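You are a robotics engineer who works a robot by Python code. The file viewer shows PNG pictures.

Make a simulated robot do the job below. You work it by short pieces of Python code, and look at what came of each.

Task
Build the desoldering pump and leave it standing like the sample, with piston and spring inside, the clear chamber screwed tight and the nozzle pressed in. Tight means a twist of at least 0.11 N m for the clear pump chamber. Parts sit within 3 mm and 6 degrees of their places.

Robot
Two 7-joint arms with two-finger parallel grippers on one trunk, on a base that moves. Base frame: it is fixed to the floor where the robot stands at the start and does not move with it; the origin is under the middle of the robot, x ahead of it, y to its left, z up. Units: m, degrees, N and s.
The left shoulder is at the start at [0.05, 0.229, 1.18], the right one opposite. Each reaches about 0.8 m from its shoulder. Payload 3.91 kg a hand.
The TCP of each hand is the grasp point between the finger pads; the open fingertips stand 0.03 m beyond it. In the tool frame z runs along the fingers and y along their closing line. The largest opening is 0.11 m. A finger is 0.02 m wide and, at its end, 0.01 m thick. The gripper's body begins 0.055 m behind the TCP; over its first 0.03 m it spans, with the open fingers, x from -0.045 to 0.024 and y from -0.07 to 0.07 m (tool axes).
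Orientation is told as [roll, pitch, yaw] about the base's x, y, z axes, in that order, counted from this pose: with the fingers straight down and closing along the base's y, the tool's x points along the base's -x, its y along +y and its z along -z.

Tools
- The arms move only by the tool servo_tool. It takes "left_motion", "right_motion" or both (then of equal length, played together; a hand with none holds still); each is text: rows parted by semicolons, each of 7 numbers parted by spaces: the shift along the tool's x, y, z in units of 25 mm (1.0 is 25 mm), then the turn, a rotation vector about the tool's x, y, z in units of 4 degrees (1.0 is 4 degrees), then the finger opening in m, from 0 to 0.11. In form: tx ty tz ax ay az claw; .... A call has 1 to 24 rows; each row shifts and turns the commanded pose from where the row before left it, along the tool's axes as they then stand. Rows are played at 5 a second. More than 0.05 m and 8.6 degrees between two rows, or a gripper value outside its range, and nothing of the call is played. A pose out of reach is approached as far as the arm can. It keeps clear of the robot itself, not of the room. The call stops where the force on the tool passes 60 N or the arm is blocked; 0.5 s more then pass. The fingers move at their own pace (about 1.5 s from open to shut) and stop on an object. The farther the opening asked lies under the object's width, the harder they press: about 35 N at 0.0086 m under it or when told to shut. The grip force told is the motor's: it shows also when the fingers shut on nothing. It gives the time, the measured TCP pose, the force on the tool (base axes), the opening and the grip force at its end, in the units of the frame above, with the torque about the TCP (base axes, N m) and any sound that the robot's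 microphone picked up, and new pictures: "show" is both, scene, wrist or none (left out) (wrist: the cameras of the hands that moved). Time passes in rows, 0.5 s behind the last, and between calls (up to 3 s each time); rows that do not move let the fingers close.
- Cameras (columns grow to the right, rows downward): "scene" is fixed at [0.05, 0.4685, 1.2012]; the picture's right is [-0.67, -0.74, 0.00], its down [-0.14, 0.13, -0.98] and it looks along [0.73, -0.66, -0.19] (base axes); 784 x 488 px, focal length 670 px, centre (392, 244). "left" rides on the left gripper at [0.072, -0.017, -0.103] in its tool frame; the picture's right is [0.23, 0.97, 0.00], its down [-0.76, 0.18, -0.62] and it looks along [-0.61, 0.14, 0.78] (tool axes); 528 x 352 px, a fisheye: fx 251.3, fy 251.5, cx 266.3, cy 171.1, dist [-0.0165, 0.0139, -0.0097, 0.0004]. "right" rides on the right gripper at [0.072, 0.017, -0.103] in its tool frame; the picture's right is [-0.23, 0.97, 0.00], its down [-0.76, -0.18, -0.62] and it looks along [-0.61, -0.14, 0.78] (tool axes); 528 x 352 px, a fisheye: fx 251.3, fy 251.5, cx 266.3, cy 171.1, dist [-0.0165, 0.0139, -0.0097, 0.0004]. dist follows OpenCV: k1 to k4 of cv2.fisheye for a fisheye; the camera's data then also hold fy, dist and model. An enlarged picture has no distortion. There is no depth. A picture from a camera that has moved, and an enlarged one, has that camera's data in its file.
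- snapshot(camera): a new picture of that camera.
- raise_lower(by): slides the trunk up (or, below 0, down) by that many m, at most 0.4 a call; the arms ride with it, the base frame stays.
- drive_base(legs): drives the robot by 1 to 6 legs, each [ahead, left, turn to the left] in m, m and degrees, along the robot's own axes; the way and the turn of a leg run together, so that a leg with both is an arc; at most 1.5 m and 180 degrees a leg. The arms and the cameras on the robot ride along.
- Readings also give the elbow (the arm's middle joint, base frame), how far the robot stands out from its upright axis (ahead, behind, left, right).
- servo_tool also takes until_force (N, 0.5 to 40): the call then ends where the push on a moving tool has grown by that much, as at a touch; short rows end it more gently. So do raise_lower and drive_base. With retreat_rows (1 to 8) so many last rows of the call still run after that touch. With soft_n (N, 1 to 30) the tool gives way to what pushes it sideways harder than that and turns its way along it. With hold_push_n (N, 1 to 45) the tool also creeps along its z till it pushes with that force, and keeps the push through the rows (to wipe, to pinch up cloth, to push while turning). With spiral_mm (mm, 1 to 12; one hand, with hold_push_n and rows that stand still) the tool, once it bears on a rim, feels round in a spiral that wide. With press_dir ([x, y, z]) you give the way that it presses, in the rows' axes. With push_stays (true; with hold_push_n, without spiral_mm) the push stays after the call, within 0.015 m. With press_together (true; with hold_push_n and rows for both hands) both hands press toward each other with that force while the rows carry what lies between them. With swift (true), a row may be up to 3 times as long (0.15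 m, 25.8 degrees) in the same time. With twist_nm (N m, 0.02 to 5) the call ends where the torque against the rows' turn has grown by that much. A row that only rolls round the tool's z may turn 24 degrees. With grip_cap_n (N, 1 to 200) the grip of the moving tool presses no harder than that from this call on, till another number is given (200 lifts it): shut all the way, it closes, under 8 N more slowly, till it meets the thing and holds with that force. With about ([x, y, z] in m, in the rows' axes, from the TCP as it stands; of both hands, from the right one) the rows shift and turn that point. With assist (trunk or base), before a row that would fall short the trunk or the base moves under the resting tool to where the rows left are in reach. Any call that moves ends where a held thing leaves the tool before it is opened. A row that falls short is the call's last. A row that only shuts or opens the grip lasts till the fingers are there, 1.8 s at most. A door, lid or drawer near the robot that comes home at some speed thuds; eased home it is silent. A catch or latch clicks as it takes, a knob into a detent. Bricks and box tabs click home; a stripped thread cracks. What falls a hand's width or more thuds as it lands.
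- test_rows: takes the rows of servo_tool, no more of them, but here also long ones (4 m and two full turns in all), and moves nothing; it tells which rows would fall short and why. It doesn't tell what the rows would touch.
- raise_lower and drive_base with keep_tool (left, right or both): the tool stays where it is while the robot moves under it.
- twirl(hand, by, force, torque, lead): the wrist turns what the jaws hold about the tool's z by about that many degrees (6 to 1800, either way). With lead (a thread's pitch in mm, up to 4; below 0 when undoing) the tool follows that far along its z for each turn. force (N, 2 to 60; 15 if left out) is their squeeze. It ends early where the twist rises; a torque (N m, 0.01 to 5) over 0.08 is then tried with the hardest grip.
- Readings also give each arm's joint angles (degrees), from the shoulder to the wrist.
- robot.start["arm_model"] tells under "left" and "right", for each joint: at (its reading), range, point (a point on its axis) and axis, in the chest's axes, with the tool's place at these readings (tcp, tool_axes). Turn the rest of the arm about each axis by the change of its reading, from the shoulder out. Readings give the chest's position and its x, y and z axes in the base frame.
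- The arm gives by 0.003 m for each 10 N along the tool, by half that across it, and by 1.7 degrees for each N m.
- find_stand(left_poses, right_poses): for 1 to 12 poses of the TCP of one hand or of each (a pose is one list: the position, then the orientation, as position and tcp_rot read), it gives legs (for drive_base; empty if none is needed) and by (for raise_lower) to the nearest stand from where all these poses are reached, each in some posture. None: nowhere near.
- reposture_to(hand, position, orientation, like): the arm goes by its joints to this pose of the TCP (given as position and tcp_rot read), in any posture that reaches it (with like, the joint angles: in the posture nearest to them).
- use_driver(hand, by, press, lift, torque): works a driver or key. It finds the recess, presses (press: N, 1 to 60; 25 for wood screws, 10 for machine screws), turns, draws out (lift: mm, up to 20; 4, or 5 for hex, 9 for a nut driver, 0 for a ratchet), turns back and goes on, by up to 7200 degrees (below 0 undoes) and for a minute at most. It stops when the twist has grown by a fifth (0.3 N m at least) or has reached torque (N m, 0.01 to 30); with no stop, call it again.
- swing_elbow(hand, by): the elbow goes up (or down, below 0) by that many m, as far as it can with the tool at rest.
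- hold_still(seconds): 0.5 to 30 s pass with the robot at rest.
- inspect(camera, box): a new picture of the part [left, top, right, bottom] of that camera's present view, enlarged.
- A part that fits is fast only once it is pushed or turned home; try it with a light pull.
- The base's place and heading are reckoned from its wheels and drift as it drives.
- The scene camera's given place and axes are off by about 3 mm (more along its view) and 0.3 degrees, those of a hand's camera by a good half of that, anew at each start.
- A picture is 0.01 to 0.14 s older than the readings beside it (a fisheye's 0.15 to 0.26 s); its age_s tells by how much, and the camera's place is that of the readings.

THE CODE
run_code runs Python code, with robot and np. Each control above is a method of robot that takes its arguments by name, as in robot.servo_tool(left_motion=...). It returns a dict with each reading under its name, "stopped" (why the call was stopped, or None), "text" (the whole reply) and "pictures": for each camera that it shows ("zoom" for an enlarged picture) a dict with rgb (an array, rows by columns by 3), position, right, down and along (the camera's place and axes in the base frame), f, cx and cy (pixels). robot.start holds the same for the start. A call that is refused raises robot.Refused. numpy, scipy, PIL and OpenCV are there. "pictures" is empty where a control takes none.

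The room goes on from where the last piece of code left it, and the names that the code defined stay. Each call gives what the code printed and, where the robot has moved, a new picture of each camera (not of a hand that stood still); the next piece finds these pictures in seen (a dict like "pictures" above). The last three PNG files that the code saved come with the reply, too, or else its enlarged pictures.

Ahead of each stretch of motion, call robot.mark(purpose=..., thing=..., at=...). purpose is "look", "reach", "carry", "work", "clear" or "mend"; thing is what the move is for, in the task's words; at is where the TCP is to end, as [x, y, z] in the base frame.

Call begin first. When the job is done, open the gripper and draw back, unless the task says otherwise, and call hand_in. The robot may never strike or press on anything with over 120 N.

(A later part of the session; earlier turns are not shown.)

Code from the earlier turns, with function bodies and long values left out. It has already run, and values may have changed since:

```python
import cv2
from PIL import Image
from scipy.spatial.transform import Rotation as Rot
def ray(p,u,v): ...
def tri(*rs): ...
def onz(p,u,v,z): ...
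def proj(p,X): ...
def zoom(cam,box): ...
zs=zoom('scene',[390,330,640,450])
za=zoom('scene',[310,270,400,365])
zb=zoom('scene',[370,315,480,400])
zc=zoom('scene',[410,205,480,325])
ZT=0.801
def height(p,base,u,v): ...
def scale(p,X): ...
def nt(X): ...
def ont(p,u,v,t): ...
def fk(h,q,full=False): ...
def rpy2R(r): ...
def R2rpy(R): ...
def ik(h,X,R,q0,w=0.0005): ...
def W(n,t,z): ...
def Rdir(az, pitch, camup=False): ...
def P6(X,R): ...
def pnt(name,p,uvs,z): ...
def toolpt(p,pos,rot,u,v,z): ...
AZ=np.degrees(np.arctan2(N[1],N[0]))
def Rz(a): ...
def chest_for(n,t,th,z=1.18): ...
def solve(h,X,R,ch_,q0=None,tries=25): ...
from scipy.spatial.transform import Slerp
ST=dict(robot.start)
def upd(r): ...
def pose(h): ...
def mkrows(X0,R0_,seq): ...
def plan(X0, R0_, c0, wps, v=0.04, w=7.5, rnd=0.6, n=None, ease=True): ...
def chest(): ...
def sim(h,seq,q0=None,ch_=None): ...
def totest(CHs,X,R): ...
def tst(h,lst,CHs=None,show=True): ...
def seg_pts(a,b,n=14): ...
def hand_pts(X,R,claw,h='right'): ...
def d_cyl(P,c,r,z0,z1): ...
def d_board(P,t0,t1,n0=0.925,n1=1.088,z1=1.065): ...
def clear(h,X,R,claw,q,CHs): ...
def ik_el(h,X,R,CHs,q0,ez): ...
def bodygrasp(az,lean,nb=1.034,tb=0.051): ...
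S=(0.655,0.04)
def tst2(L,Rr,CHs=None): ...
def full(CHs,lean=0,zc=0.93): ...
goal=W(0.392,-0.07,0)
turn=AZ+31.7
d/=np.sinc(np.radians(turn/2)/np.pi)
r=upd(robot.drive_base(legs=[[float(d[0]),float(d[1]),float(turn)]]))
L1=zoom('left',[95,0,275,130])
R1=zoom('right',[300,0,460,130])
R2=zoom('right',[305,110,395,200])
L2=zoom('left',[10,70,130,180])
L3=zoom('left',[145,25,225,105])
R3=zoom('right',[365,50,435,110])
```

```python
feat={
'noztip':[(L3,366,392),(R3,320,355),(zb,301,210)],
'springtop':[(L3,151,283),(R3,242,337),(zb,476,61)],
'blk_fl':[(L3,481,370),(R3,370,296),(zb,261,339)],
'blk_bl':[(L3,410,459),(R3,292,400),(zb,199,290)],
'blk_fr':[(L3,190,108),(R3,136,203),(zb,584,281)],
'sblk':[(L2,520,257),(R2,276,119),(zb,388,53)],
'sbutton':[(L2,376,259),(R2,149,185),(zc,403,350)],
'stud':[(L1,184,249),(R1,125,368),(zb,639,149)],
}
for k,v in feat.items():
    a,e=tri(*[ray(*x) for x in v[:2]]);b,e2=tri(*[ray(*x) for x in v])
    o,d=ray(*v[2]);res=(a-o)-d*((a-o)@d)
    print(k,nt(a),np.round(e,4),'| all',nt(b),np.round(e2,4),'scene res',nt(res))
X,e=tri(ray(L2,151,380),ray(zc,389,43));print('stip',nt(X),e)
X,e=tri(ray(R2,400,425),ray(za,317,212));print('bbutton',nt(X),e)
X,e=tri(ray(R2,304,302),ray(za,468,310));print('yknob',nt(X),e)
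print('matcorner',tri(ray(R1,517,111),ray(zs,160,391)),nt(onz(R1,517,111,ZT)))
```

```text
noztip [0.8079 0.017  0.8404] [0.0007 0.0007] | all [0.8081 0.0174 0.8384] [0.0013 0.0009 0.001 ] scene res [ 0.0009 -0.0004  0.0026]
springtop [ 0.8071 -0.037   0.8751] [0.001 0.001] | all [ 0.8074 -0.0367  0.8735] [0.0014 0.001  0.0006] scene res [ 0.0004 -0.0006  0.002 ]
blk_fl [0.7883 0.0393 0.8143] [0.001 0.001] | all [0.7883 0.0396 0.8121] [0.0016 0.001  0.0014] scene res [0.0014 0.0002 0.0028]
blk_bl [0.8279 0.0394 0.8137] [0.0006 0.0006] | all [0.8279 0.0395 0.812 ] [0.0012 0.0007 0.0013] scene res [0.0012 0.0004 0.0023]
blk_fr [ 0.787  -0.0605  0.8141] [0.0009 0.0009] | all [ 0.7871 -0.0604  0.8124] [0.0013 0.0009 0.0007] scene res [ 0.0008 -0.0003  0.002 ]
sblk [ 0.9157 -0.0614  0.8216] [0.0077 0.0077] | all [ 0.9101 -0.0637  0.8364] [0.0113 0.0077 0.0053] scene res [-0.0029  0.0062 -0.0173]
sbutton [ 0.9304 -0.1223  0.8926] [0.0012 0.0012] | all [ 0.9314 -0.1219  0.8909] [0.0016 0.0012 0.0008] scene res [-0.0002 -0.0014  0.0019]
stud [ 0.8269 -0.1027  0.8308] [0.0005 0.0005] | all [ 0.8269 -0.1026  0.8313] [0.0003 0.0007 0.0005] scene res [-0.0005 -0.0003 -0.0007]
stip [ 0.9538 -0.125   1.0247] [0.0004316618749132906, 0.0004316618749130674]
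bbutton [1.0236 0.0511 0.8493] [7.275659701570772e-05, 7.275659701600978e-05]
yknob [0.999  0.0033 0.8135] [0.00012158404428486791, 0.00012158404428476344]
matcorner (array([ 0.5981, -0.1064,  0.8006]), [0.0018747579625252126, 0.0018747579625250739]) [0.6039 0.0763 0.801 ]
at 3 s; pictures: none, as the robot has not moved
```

```python
print('foot',nt(onz(R2,344,385,0.809)))
BN,BT=1.040,0.051
Xg,Rg=bodygrasp(90,26,BN,BT);print(nt(Xg))
Xh=Xg+np.array([0,0,0.03])-Rg[:,2]*0.045
RL=Rdir(AZ-58,70,True);XL=W(*S,0.84)-RL[:,2]*0.01
def mid(Ra,Rb,f): return Slerp([0,1],Rot.from_matrix([Ra,Rb]))(f).as_matrix()
X0,R0r=pose('right');X0l,R0l=pose('left')
wr=[(W(0.99,-0.02,1.10),mid(R0r,Rg,0.85),0.06),(Xh,Rg,0.055,0.8)]
wl=[(W(0.68,0.19,0.98),mid(R0l,RL,0.55),0.08),(XL-RL[:,2]*0.09,RL,0.065)]
sr=plan(X0,R0r,0.11,wr);sl=plan(X0l,R0l,0.11,wl);n=max(len(sr),len(sl));print(len(sr),len(sl))
sr=plan(X0,R0r,0.11,wr,n=n);sl=plan(X0l,R0l,0.11,wl,n=n)
for (X,R,c),(q,e,a) in zip(sr,sim('right',sr)): print(nt(X),np.round(q),round(e,3),{k:round(v,3) for k,v in clear('right',X,R,c,q,chest()).items()})
for (X,R,c),(q,e,a) in zip(sl,sim('left',sl)): print(nt(X),np.round(q),round(e,3))
mr=mkrows(X0,R0r,sr);ml=mkrows(X0l,R0l,sl)
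print(robot.test_rows(left_motion=ml,right_motion=mr)['text'])
```

```text
foot [1.037  0.0483 0.809 ]
[1.04   0.0408 0.8888]
21 17
[ 0.8387 -0.2595  1.1338] [  24.   99.    2.  124.  -67.  106. -142.] 0.0 {'sample': 0.165, 'board': 0.381, 'board2': 0.174, 'wall': 0.236, 'chamber': 0.369}
[ 0.848  -0.2448  1.1317] [  12.  106.    8.  121.  -64.   98. -138.] 0.0 {'sample': 0.146, 'board': 0.361, 'board2': 0.171, 'wall': 0.228, 'chamber': 0.351}
[ 0.8588 -0.2278  1.1293] [   3.  111.   12.  119.  -60.   92. -133.] 0.0 {'sample': 0.126, 'board': 0.337, 'board2': 0.166, 'wall': 0.221, 'chamber': 0.331}
[ 0.8694 -0.211   1.1269] [  -4.  115.   15.  116.  -57.   87. -128.] 0.0 {'sample': 0.108, 'board': 0.315, 'board2': 0.162, 'wall': 0.21, 'chamber': 0.312}
[ 0.8802 -0.1939  1.1245] [  -9.  119.   17.  113.  -54.   83. -123.] 0.0 {'sample': 0.092, 'board': 0.293, 'board2': 0.158, 'wall': 0.196, 'chamber': 0.294}
[ 0.891  -0.1768  1.1221] [ -14.  122.   19.  109.  -50.   80. -118.] 0.0 {'sample': 0.08, 'board': 0.272, 'board2': 0.153, 'wall': 0.182, 'chamber': 0.277}
[ 0.9018 -0.1597  1.1197] [ -18.  125.   20.  106.  -47.   76. -113.] 0.0 {'sample': 0.072, 'board': 0.251, 'board2': 0.144, 'wall': 0.169, 'chamber': 0.262}
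[ 0.9126 -0.1426  1.1173] [ -22.  128.   22.  103.  -44.   74. -108.] 0.0 {'sample': 0.068, 'board': 0.232, 'board2': 0.136, 'wall': 0.155, 'chamber': 0.247}
[ 0.9234 -0.1255  1.1149] [ -26.  131.   23.  100.  -41.   71. -103.] 0.0 {'sample': 0.069, 'board': 0.213, 'board2': 0.13, 'wall': 0.139, 'chamber': 0.234}
[ 0.9342 -0.1084  1.1125] [-29. 133.  24.  97. -38.  69. -98.] 0.0 {'sample': 0.058, 'board': 0.195, 'board2': 0.126, 'wall': 0.125, 'chamber': 0.223}
[ 0.9448 -0.0916  1.1101] [-32. 136.  24.  95. -35.  66. -93.] 0.0 {'sample': 0.051, 'board': 0.177, 'board2': 0.123, 'wall': 0.112, 'chamber': 0.212}
[ 0.9556 -0.0745  1.1077] [-34. 138.  25.  92. -32.  64. -88.] 0.0 {'sample': 0.051, 'board': 0.158, 'board2': 0.123, 'wall': 0.1, 'chamber': 0.203}
[ 0.9664 -0.0574  1.1053] [-37. 140.  25.  89. -29.  62. -82.] 0.0 {'sample': 0.059, 'board': 0.139, 'board2': 0.125, 'wall': 0.091, 'chamber': 0.195}
[ 0.9772 -0.0404  1.1027] [-39. 143.  26.  86. -27.  60. -77.] 0.0 {'sample': 0.074, 'board': 0.121, 'board2': 0.13, 'wall': 0.082, 'chamber': 0.188}
[ 0.9878 -0.0247  1.0962] [-42. 145.  26.  83. -25.  57. -72.] 0.0 {'sample': 0.09, 'board': 0.103, 'board2': 0.134, 'wall': 0.075, 'chamber': 0.179}
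[ 0.998  -0.0136  1.0766] [-46. 145.  28.  82. -26.  55. -67.] 0.0 {'sample': 0.083, 'board': 0.085, 'board2': 0.131, 'wall': 0.068, 'chamber': 0.157}
[ 1.008  -0.0052  1.0494] [-51. 145.  30.  80. -28.  52. -64.] 0.0 {'sample': 0.064, 'board': 0.072, 'board2': 0.122, 'wall': 0.061, 'chamber': 0.129}
[1.0177 0.0027 1.0221] [-57. 145.  33.  77. -30.  49. -61.] 0.0 {'sample': 0.056, 'board': 0.064, 'board2': 0.112, 'wall': 0.055, 'chamber': 0.101}
[1.0276 0.0108 0.9943] [-63. 145.  37.  74. -32.  47. -57.] 0.0 {'sample': 0.057, 'board': 0.061, 'board2': 0.104, 'wall': 0.048, 'chamber': 0.073}
[1.0361 0.0178 0.9703] [-64. 145.  35.  76. -32.  39. -55.] 0.005 {'sample': 0.058, 'board': 0.05, 'board2': 0.093, 'wall': 0.043, 'chamber': 0.05}
[1.04   0.021  0.9593] [-64. 145.  33.  78. -31.  34. -54.] 0.009 {'sample': 0.058, 'board': 0.041, 'board2': 0.087, 'wall': 0.041, 'chamber': 0.041}
[0.7142 0.0712 1.0799] [102.  11. -85. 103. -76.  93. -85.] 0.0
[0.7117 0.0801 1.0724] [100.  14. -85. 105. -76.  91. -84.] 0.0
[0.7085 0.0912 1.063 ] [ 98.  18. -85. 106. -76.  89. -82.] 0.0
[0.705  0.1031 1.0531] [ 95.  22. -85. 107. -75.  86. -81.] 0.0
[0.7017 0.1146 1.0434] [ 93.  26. -84. 109. -75.  84. -80.] 0.0
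[0.6983 0.1264 1.0334] [ 90.  30. -84. 110. -74.  81. -79.] 0.0
[0.695  0.138  1.0238] [ 87.  34. -84. 110. -73.  78. -79.] 0.0
[0.6916 0.1498 1.0138] [ 85.  38. -83. 111. -72.  75. -79.] 0.0
[0.6883 0.1613 1.0041] [ 82.  41. -83. 111. -71.  73. -80.] 0.0
[0.6848 0.173  0.9941] [ 79.  45. -82. 111. -69.  70. -80.] 0.0
[0.6808 0.182  0.9841] [ 76.  48. -82. 111. -67.  67. -81.] 0.0
[0.6746 0.1833 0.9729] [ 73.  51. -82. 112. -66.  63. -81.] 0.0
[0.6665 0.1772 0.961 ] [ 69.  53. -82. 114. -65.  58. -79.] 0.0
[0.6577 0.1691 0.9485] [ 66.  55. -83. 116. -65.  52. -78.] 0.0
[0.6491 0.161  0.9364] [ 62.  57. -83. 118. -64.  47. -77.] 0.0
[0.6403 0.1527 0.9239] [ 58.  58. -84. 119. -64.  41. -77.] 0.0
[0.6317 0.1446 0.9117] [ 54.  60. -84. 121. -62.  36. -78.] 0.0
[0.6229 0.1364 0.8993] [ 49.  61. -84. 122. -60.  30. -80.] 0.0
[0.6146 0.1285 0.8875] [ 43.  61. -84. 122. -57.  26. -83.] 0.0
[0.6081 0.1224 0.8783] [ 38.  61. -82. 122. -54.  22. -87.] 0.0
[0.6052 0.1197 0.8742] [ 35.  61. -81. 122. -52.  21. -89.] 0.0
right hand would fall short: row 21 (row 21: joint 1, 2 at its end (1 is at the shoulder); short by 0.013 m and 1.0 degrees; another posture of the arm reaches the last pose; with assist the robot looks for a place from which the rows are in reach)
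at 3 s; pictures: scene
```

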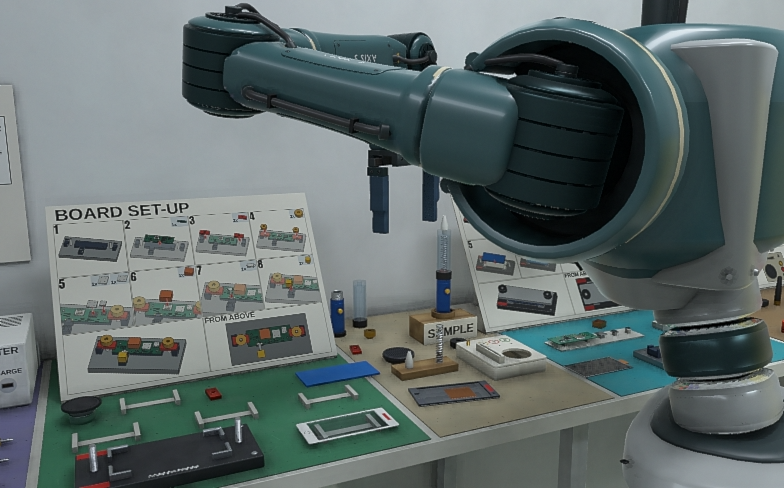

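```python
CHn=chest();q0=np.array(ST['right_joint angles'],float)
for ez in(1.2,1.23):
    q1,e=ik_el('right',Xh,Rg,CHn,[100,32,-135,66,-35,40,-50],ez);print(ez,np.round(q1),e)
q1,e=ik_el('right',Xh,Rg,CHn,[100,32,-135,66,-35,40,-50],1.23)
for f in np.linspace(0,1,16):
    q=q0+(q1-q0)*f;x,r,P,_=fk('right',q,True);X=CHn[0]+CHn[1]@x;R=CHn[1]@r
    print(nt(X),'el',nt(CHn[0]+CHn[1]@P[3]),np.round(R2rpy(R)),{k:round(v,3) for k,v in clear('right',X,R,0.11,q,CHn).items()})
for ez in(1.15,1.18,1.21):
    q,e=ik_el('right',Xg,Rg,CHn,q1,ez);print(ez,np.round(q),{k:round(v,3) for k,v in clear('right',Xg,Rg,0.05,q,CHn).items()})
```

```text
1.2 [  96.   42. -111.   69.  -62.   55.  -42.] 3.2323033215204106e-15
1.23 [ 104.   39. -126.   69.  -49.   50.  -47.] 9.541952023318114e-13
[ 0.8363 -0.2667  1.1359] el [ 0.7176 -0.5113  1.1969] [ 0. -0. 13.] {'sample': 0.173, 'board': 0.391, 'board2': 0.175, 'wall': 0.238, 'chamber': 0.377}
[ 0.8472 -0.2433  1.1201] el [ 0.7302 -0.5035  1.1829] [8. 2. 7.] {'sample': 0.146, 'board': 0.358, 'board2': 0.162, 'wall': 0.223, 'chamber': 0.349}
[ 0.8574 -0.218   1.1054] el [ 0.7433 -0.4936  1.1709] [14.  5.  0.] {'sample': 0.119, 'board': 0.324, 'board2': 0.148, 'wall': 0.206, 'chamber': 0.321}
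[ 0.8669 -0.1914  1.0916] el [ 0.7568 -0.4819  1.1611] [19. 10. -6.] {'sample': 0.096, 'board': 0.291, 'board2': 0.132, 'wall': 0.183, 'chamber': 0.293}
[ 0.8757 -0.1638  1.0783] el [ 0.7704 -0.4686  1.1537] [ 22.  16. -12.] {'sample': 0.08, 'board': 0.257, 'board2': 0.119, 'wall': 0.162, 'chamber': 0.266}
[ 0.8838 -0.136   1.0651] el [ 0.7837 -0.4538  1.1488] [ 24.  22. -18.] {'sample': 0.075, 'board': 0.224, 'board2': 0.109, 'wall': 0.145, 'chamber': 0.24}
[ 0.8915 -0.1086  1.0517] el [ 0.7967 -0.4378  1.1464] [ 23.  27. -25.] {'sample': 0.051, 'board': 0.191, 'board2': 0.1, 'wall': 0.13, 'chamber': 0.214}
[ 0.8992 -0.0821  1.0379] el [ 0.8089 -0.4209  1.1467] [ 21.  32. -32.] {'sample': 0.026, 'board': 0.159, 'board2': 0.088, 'wall': 0.118, 'chamber': 0.19}
[ 0.9073 -0.0573  1.0236] el [ 0.8202 -0.4032  1.1495] [ 17.  36. -41.] {'sample': 0.005, 'board': 0.128, 'board2': 0.08, 'wall': 0.108, 'chamber': 0.166}
[ 0.9166 -0.0348  1.009 ] el [ 0.8304 -0.3852  1.1548] [ 11.  38. -52.] {'sample': 0.003, 'board': 0.099, 'board2': 0.075, 'wall': 0.1, 'chamber': 0.143}
[ 0.9278 -0.0155  0.9945] el [ 0.8392 -0.3669  1.1624] [  6.  39. -62.] {'sample': 0.003, 'board': 0.072, 'board2': 0.073, 'wall': 0.093, 'chamber': 0.121}
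[0.9419 0.0003 0.9806] el [ 0.8465 -0.3486  1.1722] [  1.  37. -73.] {'sample': 0.007, 'board': 0.048, 'board2': 0.071, 'wall': 0.087, 'chamber': 0.099}
[0.9596 0.0119 0.9687] el [ 0.8521 -0.3306  1.1841] [ -3.  35. -83.] {'sample': 0.018, 'board': 0.031, 'board2': 0.072, 'wall': 0.08, 'chamber': 0.077}
[0.9817 0.0193 0.9599] el [ 0.8559 -0.3129  1.1978] [ -4.  32. -92.] {'sample': 0.031, 'board': 0.037, 'board2': 0.074, 'wall': 0.072, 'chamber': 0.056}
[1.0085 0.0222 0.9561] el [ 0.8577 -0.2958  1.2132] [  -3.   28. -100.] {'sample': 0.044, 'board': 0.055, 'board2': 0.078, 'wall': 0.057, 'chamber': 0.043}
[1.04   0.0211 0.9593] el [ 0.8575 -0.2793  1.2299] [   0.   26. -107.] {'sample': 0.059, 'board': 0.041, 'board2': 0.084, 'wall': 0.032, 'chamber': 0.046}
1.15 [  84.   37. -104.   62.  -67.   52.  -43.] {'sample': 0.023, 'board': 0.012, 'board2': 0.061, 'wall': 0.041, 'chamber': 0.019}
1.18 [  92.   34. -120.   62.  -53.   46.  -48.] {'sample': 0.032, 'board': 0.012, 'board2': 0.067, 'wall': 0.041, 'chamber': 0.019}
1.21 [  99.   30. -137.   62.  -33.   40.  -57.] {'sample': 0.041, 'board': 0.012, 'board2': 0.075, 'wall': 0.041, 'chamber': 0.019}
at 3 s; pictures: none, as the robot has not moved
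```

```python
Xg,Rg=bodygrasp(90,28,1.039,0.050)
for zh,th in((1.04,0.02),(1.06,0.02)):
    Xh=W(1.035,th,zh)
    q1,e=ik_el('right',Xh,Rg,CHn,[100,32,-135,66,-35,40,-50],1.28);print(zh,np.round(q1),e)
    m={}
    for f in np.linspace(0,1,25):
        q=q0+(q1-q0)*f;x,r,P,_=fk('right',q,True);X=CHn[0]+CHn[1]@x;R=CHn[1]@r
        for k,v in clear('right',X,R,0.11,q,CHn).items(): m[k]=min(m.get(k,9),round(v,3))
    print(m)
    sq=plan(Xh,Rg,0.06,[(Xg,Rg,0.05)],v=0.03)
    for (X,R,c),(q,e,a) in zip(sq,sim('right',sq,q1)): print(nt(X),np.round(q),round(fk('right',q,True)[2][3][2]+1.18,3),{k:round(v,3) for k,v in clear('right',X,R,c,q,chest()).items()})
z1=zoom('scene',[340,20,480,240]); z2=zoom('left',[150,125,260,215]); z3=zoom('right',[375,145,465,215])
print(proj(z1,seen['left']['position']) if 'left' in seen else proj(z1,L1['position']))
```

```text
1.04 [ 116.   39. -132.   73.  -41.   53.  -47.] 9.606169016574799e-11
{'sample': 0.033, 'board': 0.03, 'board2': 0.107, 'wall': 0.037, 'chamber': 0.109}
[1.0353 0.0214 1.0291] [ 115.   39. -132.   72.  -41.   52.  -47.] 1.275 {'sample': 0.083, 'board': 0.05, 'board2': 0.122, 'wall': 0.046, 'chamber': 0.109}
[1.0359 0.0243 1.0059] [ 112.   38. -132.   72.  -42.   50.  -48.] 1.265 {'sample': 0.075, 'board': 0.05, 'board2': 0.113, 'wall': 0.045, 'chamber': 0.086}
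[1.0366 0.0278 0.9781] [ 109.   37. -132.   71.  -42.   47.  -49.] 1.251 {'sample': 0.067, 'board': 0.044, 'board2': 0.097, 'wall': 0.044, 'chamber': 0.061}
[1.0374 0.0313 0.9501] [ 105.   36. -132.   69.  -41.   45.  -51.] 1.235 {'sample': 0.059, 'board': 0.035, 'board2': 0.083, 'wall': 0.044, 'chamber': 0.04}
[1.0381 0.0349 0.9224] [ 101.   35. -131.   67.  -41.   43.  -52.] 1.219 {'sample': 0.058, 'board': 0.025, 'board2': 0.073, 'wall': 0.043, 'chamber': 0.029}
[1.0387 0.0378 0.8993] [  98.   34. -131.   65.  -41.   41.  -54.] 1.204 {'sample': 0.042, 'board': 0.019, 'board2': 0.068, 'wall': 0.042, 'chamber': 0.02}
[1.039  0.0391 0.8887] [  96.   33. -130.   63.  -40.   41.  -54.] 1.197 {'sample': 0.034, 'board': 0.018, 'board2': 0.066, 'wall': 0.042, 'chamber': 0.017}
1.06 [ 117.   40. -128.   72.  -44.   57.  -45.] 7.652942545767336e-16
{'sample': 0.04, 'board': 0.036, 'board2': 0.109, 'wall': 0.037, 'chamber': 0.127}
[1.0352 0.0211 1.0499] [ 115.   40. -128.   72.  -45.   56.  -45.] 1.276 {'sample': 0.092, 'board': 0.05, 'board2': 0.132, 'wall': 0.046, 'chamber': 0.129}
[1.0358 0.0236 1.0276] [ 113.   39. -128.   72.  -45.   53.  -46.] 1.266 {'sample': 0.084, 'board': 0.048, 'board2': 0.123, 'wall': 0.045, 'chamber': 0.107}
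[1.0364 0.0266 1.001 ] [ 110.   39. -128.   71.  -45.   51.  -46.] 1.254 {'sample': 0.075, 'board': 0.048, 'board2': 0.109, 'wall': 0.045, 'chamber': 0.082}
[1.037  0.0296 0.9742] [ 107.   38. -128.   70.  -45.   48.  -48.] 1.241 {'sample': 0.067, 'board': 0.042, 'board2': 0.094, 'wall': 0.044, 'chamber': 0.059}
[1.0376 0.0326 0.9473] [ 103.   37. -128.   69.  -45.   46.  -49.] 1.227 {'sample': 0.06, 'board': 0.033, 'board2': 0.081, 'wall': 0.043, 'chamber': 0.039}
[1.0383 0.0355 0.9208] [ 100.   36. -128.   67.  -45.   44.  -50.] 1.211 {'sample': 0.056, 'board': 0.024, 'board2': 0.072, 'wall': 0.043, 'chamber': 0.029}
[1.0388 0.038  0.8986] [  96.   35. -127.   65.  -44.   42.  -52.] 1.197 {'sample': 0.04, 'board': 0.019, 'board2': 0.066, 'wall': 0.042, 'chamber': 0.02}
[1.039  0.0391 0.8887] [  95.   34. -127.   63.  -44.   42.  -53.] 1.191 {'sample': 0.032, 'board': 0.018, 'board2': 0.064, 'wall': 0.042, 'chamber': 0.017}
[506.2926 235.7662]
at 3 s; pictures: 077_zoom.png, 078_zoom.png, 079_zoom.png
```

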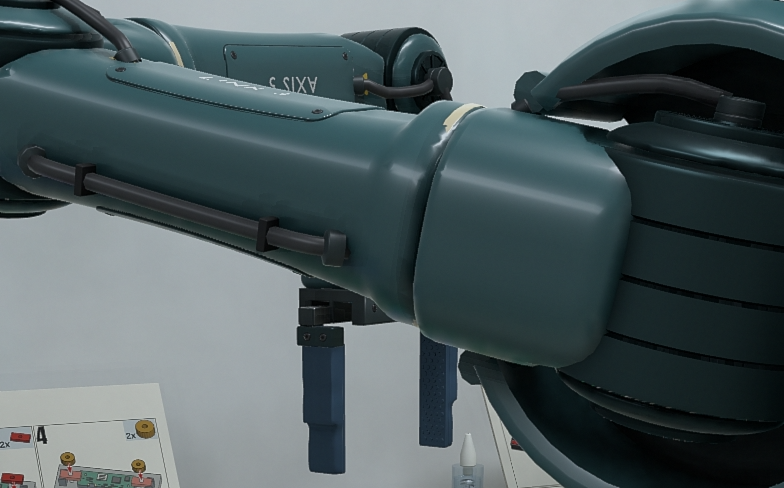

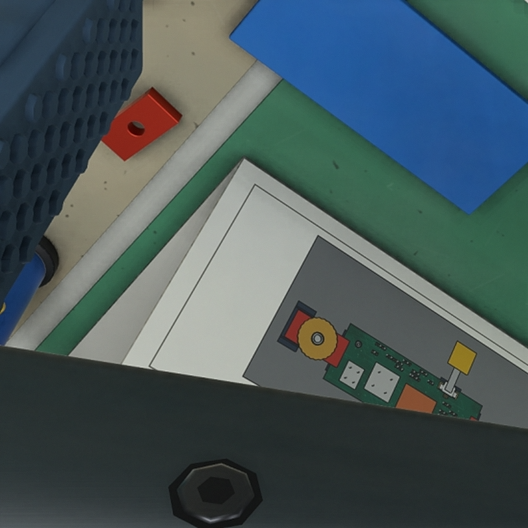

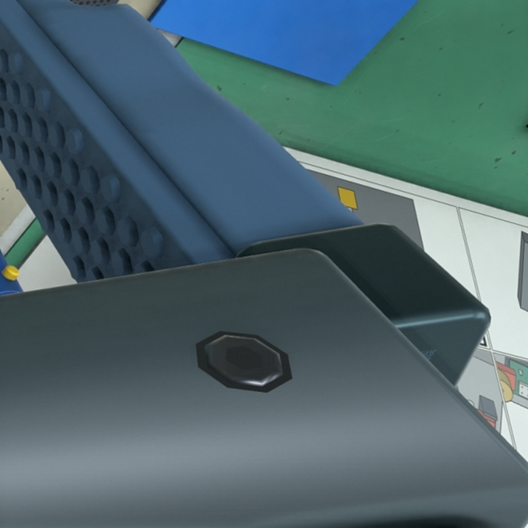

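```python
print('board corner',nt(onz(z2,245,159,0.806)))
Xh=W(1.035,0.02,1.045)
q1,e=ik_el('right',Xh,Rg,CHn,[100,32,-135,66,-35,40,-50],1.285);print(np.round(q1))
def fl(x): return [float(v) for v in x]
def show(r=None):
    for h in('left','right'):
        X,R=pose(h);print(h,'nt',nt(X),'rpy',ST[h+'_tcp_rot'],'F',ST[h+'_wrist_force'],'T',ST[h+'_wrist_torque'],'w',ST[h+'_gripper_width'],'gf',ST[h+'_gripper_force'],'q',ST[h+'_joint angles'],'el',nt(np.array(ST[h+'_elbow'])))
    print('t',ST['t'],'chest',ST['chest position'],'stopped',r['stopped'] if r else None)
    if r:
        ex={k:v for k,v in r.items() if k not in robot.start and k!='pictures'}
        if ex: print(ex)
robot.mark(purpose='reach',thing='pump body',at=fl(Xg))
r=upd(robot.reposture_to(hand='right',position=fl(Xh),orientation=fl(R2rpy(Rg)),like=fl(q1)));show(r)
```

```text
board corner [0.9275 0.0934 0.806 ]
[ 118.   38. -133.   72.  -40.   53.  -47.]
left nt [0.7155 0.0674 1.0835] rpy [0.0, 0.0, 13.3] F [0.0, 0.4, 0.1] T [-0.03, 0.0, 0.01] w 0.11 gf 0.0 q [102.7, 9.7, -85.1, 102.5, -76.2, 94.0, -86.2] el [0.5656 0.3267 1.2496]
right nt [1.0349 0.0194 1.045 ] rpy [-0.1, 27.8, -107.2] F [-0.2, -0.2, -0.2] T [0.01, -0.01, 0.03] w 0.11 gf 0.1 q [116.0, 39.0, -130.2, 71.6, -42.5, 55.0, -46.4] el [ 0.8421 -0.2928  1.2783]
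t 6.8 chest [0.3527, -0.1877, 1.1783] stopped None
at 7 s; pictures: scene, right
```

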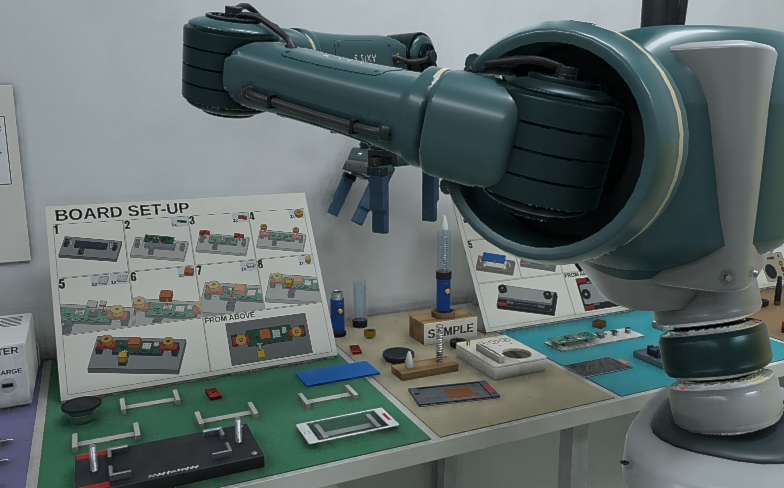

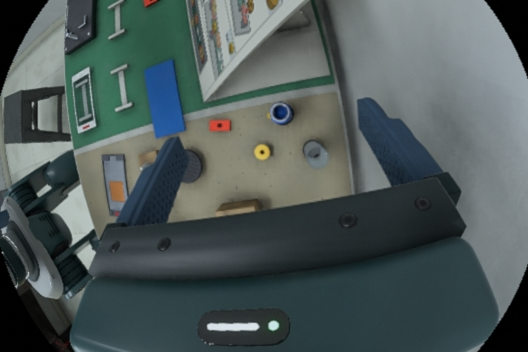

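```python
Ra=zoom('right',[255,88,305,138]); Rb=zoom('right',[292,128,342,178]); Rc_=zoom('right',[190,0,360,170])
```

```text
at 7 s; pictures: 082_zoom.png, 083_zoom.png, 084_zoom.png
```

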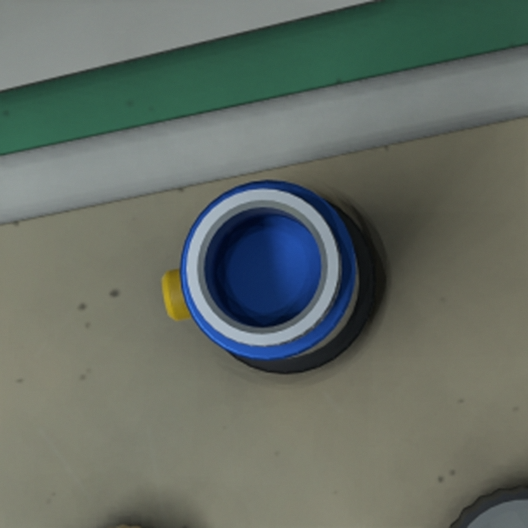

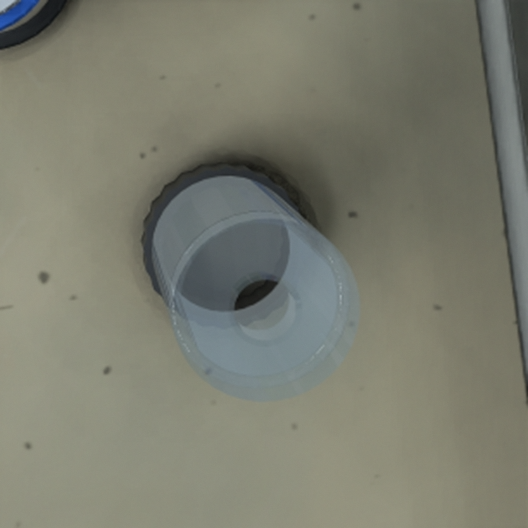

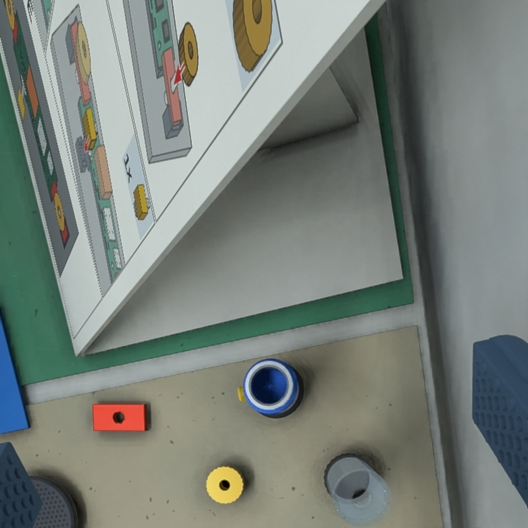

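```python
X,e=tri(ray(Ra,263,268),ray(za,300,111));print('body top',nt(X),e);Btop=X
print('dias',[np.linalg.norm(onz(Ra,a,268,X[2])-onz(Ra,b,268,X[2])) for a,b in((186,341),(198,329),(205,321))])
X,e=tri(ray(Rb,267,316),ray(za,415,56));print('chamber top',nt(X),e);Ctop=X
print('chamber ring',nt(onz(Rb,229,246,0.812)))
print('button top',height(za,W(1.024,0.05,0.85),317,200),'shoulder',height(za,Btop,301,149))
print('board edge',[nt(onz(Rc_,78,352,0.806)), nt(onz(Rc_,402,279,0.803))],'wall/table',nt(onz(Rc_,430,330,0.8)))
```

```text
body top [1.0401 0.0504 0.8824] [0.0004050106930733822, 0.0004050106930734019]
dias [0.022072007770618938, 0.018654314350304565, 0.016519166706719948]
chamber top [ 1.0728 -0.0083  0.8893] [0.0011248035020382506, 0.0011248035020380628]
chamber ring [ 1.0733 -0.0081  0.812 ]
button top [ 0.9937 -0.2535  0.8534] shoulder [ 1.0089 -0.2582  0.8682]
board edge [array([0.9289, 0.0959, 0.806 ]), array([1.1197, 0.0953, 0.803 ])] wall/table [1.1313 0.0654 0.8   ]
at 7 s; pictures: none, as the robot has not moved
```

```python
def go(L=None,Rr=None,v=0.04,w=7.5,rnd=0.6,test=True,hold=0,c0=None,**kw):
    hs={h:p for h,p in(('left',L),('right',Rr)) if p}
    st={h:(*pose(h),CL[h]) for h in hs}
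    n=max(len(plan(*st[h],p,v=v,w=w,rnd=rnd)) for h,p in hs.items())
    seqs={h:plan(*st[h],p,v=v,w=w,rnd=rnd,n=n) for h,p in hs.items()}
    for h in seqs: seqs[h]+= [seqs[h][-1]]*hold
    n+=hold
    assert n<=24,n
    m={h+'_motion':mkrows(st[h][0],st[h][1],seqs[h]) for h in hs}
    if test:
        t=robot.test_rows(**m)['text']
        if 'every row is in reach' not in t: print('NOT MOVED:',t);return None
    r=upd(robot.servo_tool(**m,**kw))
    for h in hs:
        CL[h]=seqs[h][-1][2];print(h,'rows',n,'err mm',np.round((pose(h)[0]-seqs[h][-1][0])*1000,1),'deg',round(np.degrees(Rot.from_matrix(pose(h)[1]@seqs[h][-1][1].T).magnitude()),2))
    show(r);return r
CL={'left':0.11,'right':0.11}
Xg,Rg=bodygrasp(90,28,1.040,0.0504)
X0l,R0l=pose('left')
wl=[(W(0.68,0.19,0.98),mid(R0l,RL,0.55),0.08),(XL-RL[:,2]*0.09,RL,0.06)]
Xa=Xg+W(0,-0.006,0.042)
robot.mark(purpose='reach',thing='pump body',at=fl(Xg))
r=go(wl,[(Xa,Rg,0.046)])
```

```text
left rows 17 err mm [-0.7  0.   2.1] deg 0.44
right rows 17 err mm [1.4 0.3 0.2] deg 0.11
left nt [0.6045 0.1195 0.8763] rpy [-0.4, 69.6, 104.6] F [-0.3, 0.7, 1.0] T [-0.02, 0.02, -0.01] w 0.0607 gf 0.2 q [34.9, 61.4, -79.9, 122.6, -54.6, 21.4, -86.5] el [0.2737 0.4223 1.0443]
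right nt [1.0413 0.0343 0.9309] rpy [0.0, 28.1, -107.2] F [0.2, 0.0, 0.4] T [-0.01, -0.05, -0.01] w 0.0466 gf 0.0 q [98.5, 37.1, -123.4, 66.2, -48.4, 46.4, -49.0] el [ 0.8618 -0.2657  1.207 ]
t 10.6 chest [0.3539, -0.1884, 1.1801] stopped None
{"left joints allow a turn about the tool's z of": [100.0, -360.0], "right joints allow a turn about the tool's z of": [230.0, -130.0]}
at 11 s; pictures: scene, right, left
```

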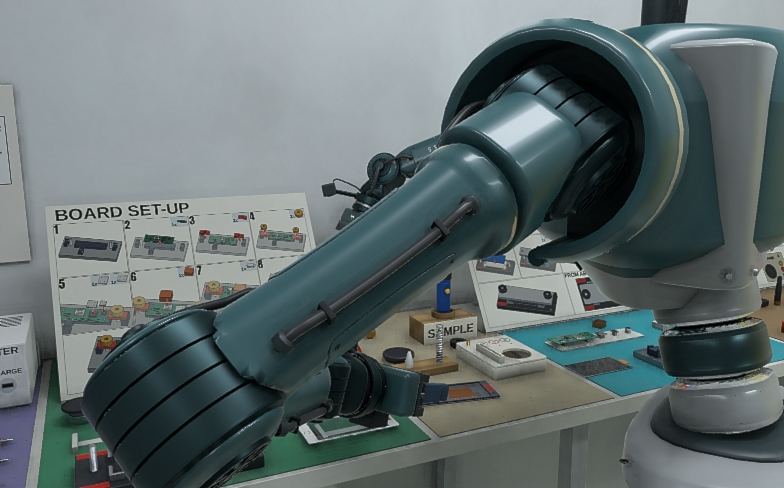

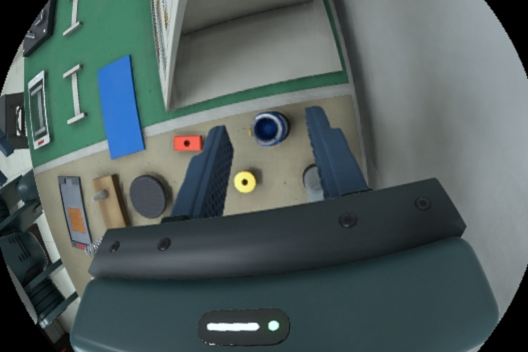

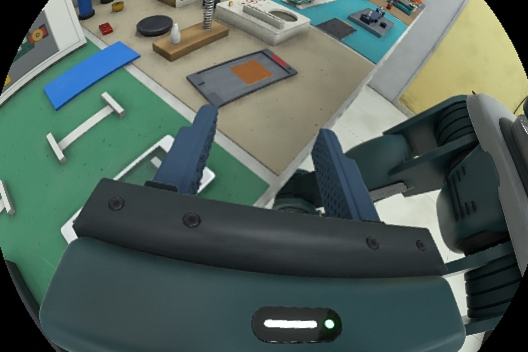

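```python
Rd=zoom('right',[240,98,300,158]); Lq=zoom('left',[60,-60,200,60]) if False else None
def overlay(z,pts,name='a.png',sc_=1):
    im=z['rgb'].copy()
    if sc_!=1: im=cv2.resize(im,None,fx=sc_,fy=sc_,interpolation=cv2.INTER_CUBIC)
    for P,col in pts:
        for X in np.atleast_2d(P):
            u,v=(proj(z,X)+0.5)*sc_-0.5;cv2.circle(im,(int(round(u)),int(round(v))),1,col,-1)
    Image.fromarray(im).save(name)
def circ(C,r,n=36): a=np.linspace(0,2*np.pi,n,endpoint=False);return np.array(C)+r*np.c_[np.cos(a),np.sin(a),0*a]
overlay(Rd,[(circ(Btop,0.011),(255,0,0))])
```

```text
at 11 s; pictures: a.png
```

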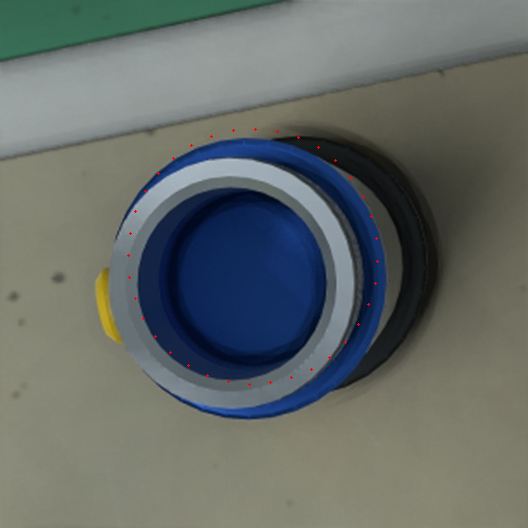

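```python
B2=onz(Rd,232,283,0.8835);print(nt(B2),'cam',Rd['position'],'calc',pose('right')[0]+pose('right')[1]@np.array([0.072,0.017,-0.103]))
b=nt(B2)
Xg,Rg=bodygrasp(90,28,b[0],b[1]+0.0005)
robot.mark(purpose='reach',thing='pump body',at=fl(Xg))
r=go(None,[(Xg,Rg,0.044)],v=0.012)
```

```text
[1.0381 0.0486 0.8835] cam [ 1.0249 -0.2645  1.0568] calc [ 1.0258 -0.2649  1.0557]
right rows 5 err mm [ 0.8  1.2 -1.6] deg 0.21
left nt [0.6045 0.1194 0.8763] rpy [-0.4, 69.6, 104.5] F [-1.2, 0.7, 0.6] T [-0.01, 0.03, 0.04] w 0.0607 gf 0.1 q [35.0, 61.3, -80.0, 122.5, -54.7, 21.5, -86.4] el [0.2737 0.4223 1.0443]
right nt [1.0385 0.0396 0.8871] rpy [0.0, 28.2, -107.2] F [-0.6, -0.3, 0.7] T [0.01, 0.01, -0.02] w 0.0444 gf 0.1 q [92.9, 35.3, -122.5, 63.5, -48.7, 43.0, -50.9] el [ 0.8613 -0.2591  1.1823]
t 12.0 chest [0.3539, -0.1883, 1.1801] stopped None
{"right joints allow a turn about the tool's z of": [240.0, -130.0]}
at 12 s; pictures: scene, right
```

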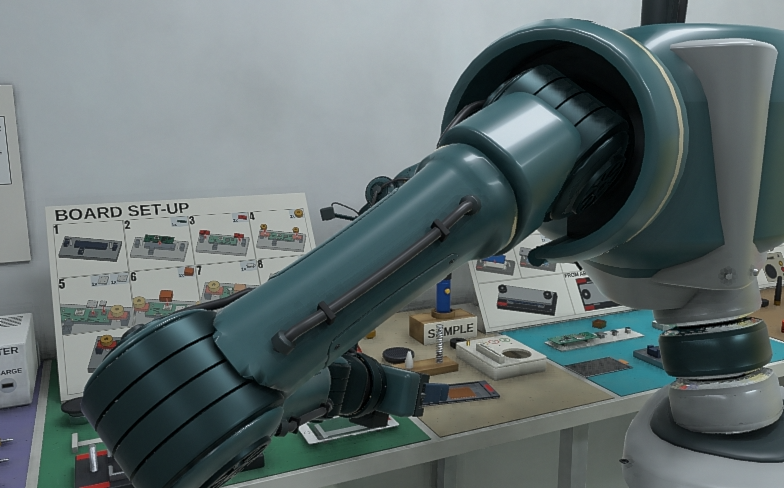

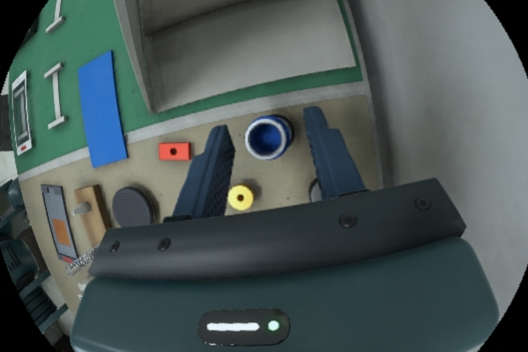

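```python
Lq=zoom('left',[40,0,150,12]); Re=zoom('right',[215,90,335,190])
```

```text
at 12 s; pictures: 092_zoom.png, 093_zoom.png
```

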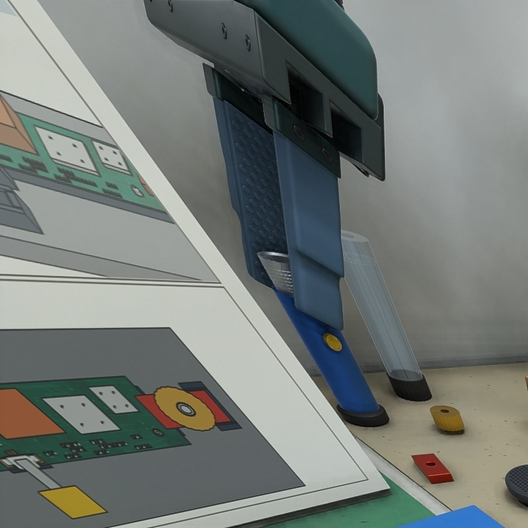

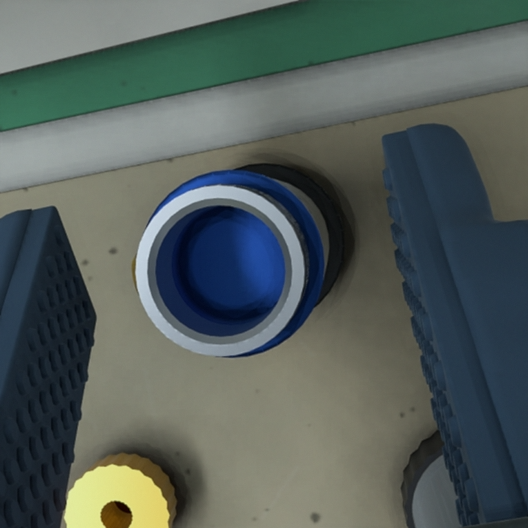

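```python
def grip(h,c,n=1,**kw):
    r=upd(robot.servo_tool(**{h+'_motion':'; '.join(['0 0 0 0 0 0 %.4f'%c]*n)},**kw));CL[h]=c;show(r);return r
r=grip('right',0.015,2)
Xb,Rb_=pose('right')
Re=zoom('right',[215,90,335,190])
```

```text
left nt [0.6044 0.1194 0.8762] rpy [-0.3, 69.6, 104.5] F [0.4, 0.0, 1.0] T [-0.02, 0.02, 0.02] w 0.0607 gf 0.0 q [35.0, 61.4, -80.0, 122.5, -54.7, 21.5, -86.4] el [0.2737 0.4223 1.0443]
right nt [1.0386 0.0394 0.8871] rpy [0.1, 28.2, -107.2] F [0.8, -0.2, -0.3] T [-0.01, 0.01, 0.02] w 0.0249 gf 35.0 q [92.9, 35.3, -122.5, 63.5, -48.8, 43.0, -50.8] el [ 0.8613 -0.2591  1.1823]
t 12.9 chest [0.3538, -0.1884, 1.1801] stopped None
{'left_mean force': [0.08, 0.12, -0.08], 'right_mean force': [-0.14, -0.14, 0.08], "right joints allow a turn about the tool's z of": [240.0, -130.0]}
at 13 s; pictures: scene, right, 095_zoom.png
```

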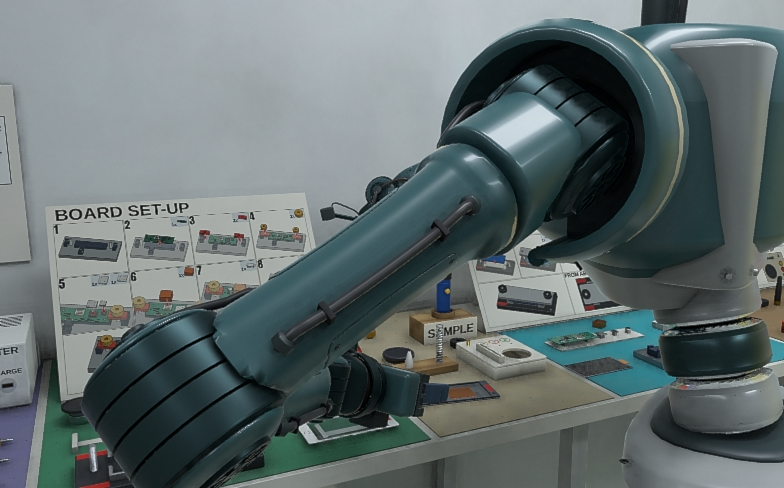

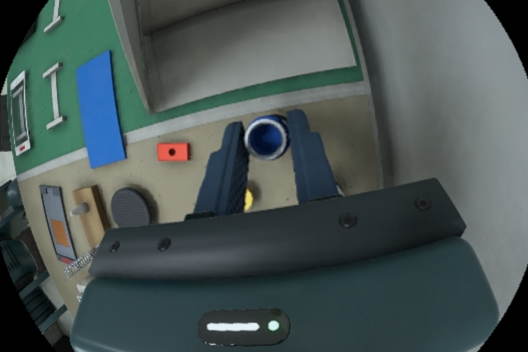

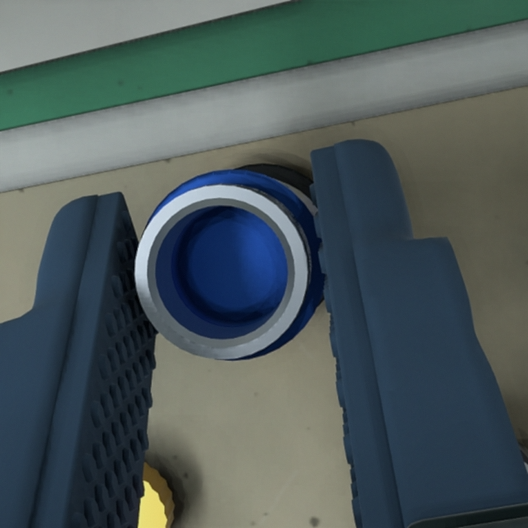

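```python
Bm=onz(Re,224,272,0.8835);print(nt(Bm),np.linalg.norm(onz(Re,136,272,0.8835)-onz(Re,311,272,0.8835)))
bt=Rb_.T@(Bm-Xb);print('mouth in tool',bt)
Rs=Rz(108)@Rb_
Xs=W(*S,0.8835)-Rs@bt
wr=[(Xb+W(0,-0.004,0.04),Rb_,0.015,0.5),(Xb+W(-0.03,-0.008,0.09),Rb_,0.015,0.8),(W(0.88,0.03,0.985),Rz(18)@Rb_,0.015),(Xs+W(0.015,0,0.06),Rs,0.015),(Xs+[0,0,0.008],Rs,0.015,0.5)]
sq=plan(Xb,Rb_,0.015,wr,w=8.2,v=0.045);print(len(sq))
for (X,R,c),(q,e,a) in zip(sq,sim('right',sq)): print(nt(X),np.round(q),{k:round(v,3) for k,v in clear('right',X,R,0.025,q,chest()).items()})
```

```text
[1.0395 0.0482 0.8835] 0.02199351145729116
mouth in tool [0.006  0.0008 0.0073]
22
[1.0386 0.0386 0.8956] [  94.   36. -123.   65.  -49.   43.  -50.] {'sample': 0.035, 'board': 0.019, 'board2': 0.063, 'wall': 0.042, 'chamber': 0.019}
[1.0377 0.0367 0.9145] [  97.   37. -123.   67.  -49.   45.  -49.] {'sample': 0.049, 'board': 0.023, 'board2': 0.068, 'wall': 0.043, 'chamber': 0.027}
[1.0298 0.0345 0.9393] [ 101.   39. -124.   71.  -50.   45.  -46.] {'sample': 0.057, 'board': 0.033, 'board2': 0.079, 'wall': 0.051, 'chamber': 0.038}
[1.0107 0.0324 0.9648] [ 106.   41. -126.   78.  -52.   45.  -42.] {'sample': 0.061, 'board': 0.039, 'board2': 0.098, 'wall': 0.069, 'chamber': 0.06}
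[0.9775 0.0312 0.9778] [ 110.   43. -127.   86.  -54.   45.  -39.] {'sample': 0.062, 'board': 0.041, 'board2': 0.116, 'wall': 0.097, 'chamber': 0.087}
[0.9355 0.0306 0.9816] [ 112.   45. -128.   95.  -56.   44.  -39.] {'sample': 0.062, 'board': 0.065, 'board2': 0.135, 'wall': 0.131, 'chamber': 0.122}
[0.8957 0.0303 0.9835] [ 114.   46. -128.  102.  -58.   44.  -40.] {'sample': 0.069, 'board': 0.097, 'board2': 0.155, 'wall': 0.163, 'chamber': 0.143}
[0.8684 0.0308 0.9824] [ 113.   46. -127.  105.  -58.   45.  -44.] {'sample': 0.078, 'board': 0.117, 'board2': 0.165, 'wall': 0.183, 'chamber': 0.156}
[0.8498 0.0318 0.9793] [ 112.   46. -125.  106.  -57.   48.  -50.] {'sample': 0.084, 'board': 0.125, 'board2': 0.17, 'wall': 0.195, 'chamber': 0.164}
[0.8322 0.0328 0.976 ] [ 110.   45. -123.  106.  -56.   50.  -57.] {'sample': 0.092, 'board': 0.125, 'board2': 0.174, 'wall': 0.203, 'chamber': 0.174}
[0.8149 0.0339 0.9728] [ 109.   44. -122.  106.  -55.   52.  -63.] {'sample': 0.102, 'board': 0.129, 'board2': 0.179, 'wall': 0.211, 'chamber': 0.188}
[0.7973 0.0349 0.9694] [ 107.   42. -120.  107.  -54.   55.  -68.] {'sample': 0.112, 'board': 0.137, 'board2': 0.185, 'wall': 0.221, 'chamber': 0.204}
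[0.7797 0.0359 0.9661] [ 106.   40. -119.  107.  -54.   57.  -73.] {'sample': 0.117, 'board': 0.148, 'board2': 0.19, 'wall': 0.231, 'chamber': 0.223}
[0.7621 0.037  0.9628] [ 105.   38. -118.  108.  -54.   59.  -78.] {'sample': 0.123, 'board': 0.163, 'board2': 0.195, 'wall': 0.242, 'chamber': 0.244}
[0.7445 0.038  0.9595] [ 104.   35. -117.  108.  -54.   61.  -82.] {'sample': 0.13, 'board': 0.181, 'board2': 0.2, 'wall': 0.24, 'chamber': 0.261}
[0.7269 0.0391 0.9562] [ 103.   32. -117.  108.  -54.   63.  -87.] {'sample': 0.137, 'board': 0.2, 'board2': 0.204, 'wall': 0.24, 'chamber': 0.273}
[0.7093 0.0401 0.9529] [ 102.   29. -116.  109.  -55.   65.  -90.] {'sample': 0.143, 'board': 0.22, 'board2': 0.207, 'wall': 0.24, 'chamber': 0.284}
[0.6921 0.0411 0.9489] [ 101.   26. -115.  109.  -56.   67.  -94.] {'sample': 0.149, 'board': 0.233, 'board2': 0.209, 'wall': 0.241, 'chamber': 0.292}
[0.6787 0.0418 0.9392] [ 100.   23. -115.  109.  -57.   67.  -96.] {'sample': 0.15, 'board': 0.239, 'board2': 0.207, 'wall': 0.243, 'chamber': 0.297}
[0.6712 0.0419 0.921 ] [  98.   22. -117.  109.  -59.   65.  -96.] {'sample': 0.143, 'board': 0.235, 'board2': 0.202, 'wall': 0.243, 'chamber': 0.297}
[0.666  0.0419 0.9032] [  96.   21. -118.  108.  -61.   63.  -96.] {'sample': 0.135, 'board': 0.23, 'board2': 0.196, 'wall': 0.244, 'chamber': 0.297}
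[0.6636 0.0419 0.8951] [  96.   20. -119.  108.  -61.   62.  -96.] {'sample': 0.132, 'board': 0.228, 'board2': 0.194, 'wall': 0.244, 'chamber': 0.297}
at 13 s; pictures: none, as the robot has not moved
```

```python
robot.mark(purpose='carry',thing='pump body',at=fl(Xs))
r=go(None,wr,w=8.2,v=0.045)
```

```text
right rows 22 err mm [-2.   0.1  1.8] deg 0.14
left nt [0.6044 0.1195 0.8763] rpy [-0.4, 69.6, 104.5] F [0.1, 0.3, 0.0] T [-0.02, -0.06, -0.01] w 0.0607 gf 0.0 q [34.9, 61.3, -79.9, 122.4, -54.7, 21.5, -86.6] el [0.2737 0.4223 1.0443]
right nt [0.6617 0.0414 0.8969] rpy [0.0, 28.1, 0.8] F [0.7, 0.7, -0.8] T [-0.03, 0.01, 0.03] w 0.0249 gf 35.3 q [94.2, 21.0, -116.6, 108.2, -63.1, 63.5, -94.3] el [ 0.855  -0.1813  1.1949]
t 17.7 chest [0.3533, -0.1883, 1.1809] stopped None
{"right joints allow a turn about the tool's z of": [300.0, -80.0]}
at 18 s; pictures: scene, right
```

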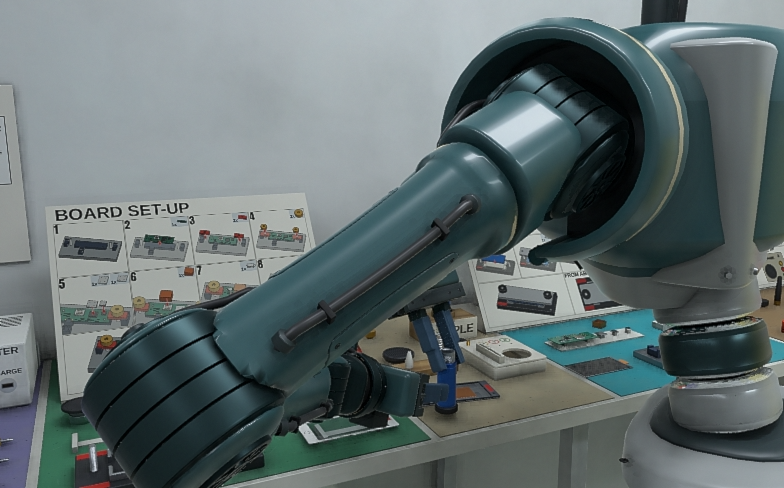

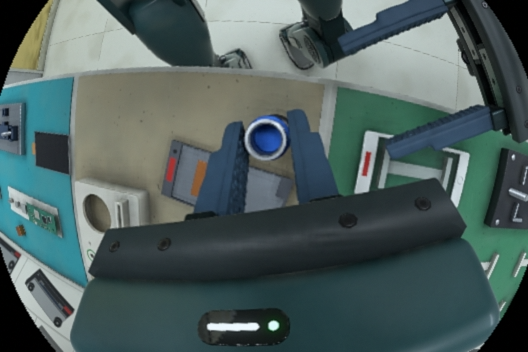

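```python
def line(h,d,n,c=None,**kw):
    X,R=pose(h);c=CL[h] if c is None else c
    dd=R.T@np.array(d,float)/n/0.025
    r=upd(robot.servo_tool(**{h+'_motion':'; '.join(['%.4f %.4f %.4f 0 0 0 %.4f'%(*dd,c)]*n)},**kw));CL[h]=c
    print('moved mm',np.round((pose(h)[0]-X)*1000,1));show(r);return r
r=line('right',[0,0,-0.015],5,until_force=3)
Lz=zoom('left',[200,10,340,150]); Sz=zoom('scene',[410,335,490,430])
```

```text
moved mm [-0.4 -0.9 -8.5]
left nt [0.6044 0.1194 0.8762] rpy [-0.3, 69.6, 104.5] F [0.0, 0.0, -0.1] T [-0.02, 0.0, -0.01] w 0.0607 gf 0.1 q [36.1, 61.5, -81.2, 122.7, -53.8, 21.0, -87.0] el [0.2735 0.4225 1.0497]
right nt [0.6616 0.0404 0.8884] rpy [0.1, 28.1, 0.8] F [0.8, 0.2, 0.5] T [0.04, 0.03, 0.0] w 0.0249 gf 34.6 q [94.2, 20.5, -118.2, 107.9, -62.9, 62.1, -95.0] el [ 0.8536 -0.1798  1.1913]
t 19.2 chest [0.3521, -0.1891, 1.1801] stopped stopped in row 5 (right hand): the force on the tool changed by as much as was asked; the commanded pose now lies on the row's line, as far along as the tool got
{"right joints allow a turn about the tool's z of": [290.0, -80.0], 'stopped in row 5 (right hand)': "the force on the tool changed by as much as was asked; the commanded pose now lies on the row's line, as far along as the tool got"}
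at 19 s; pictures: scene, right, 101_zoom.png, 102_zoom.png
```

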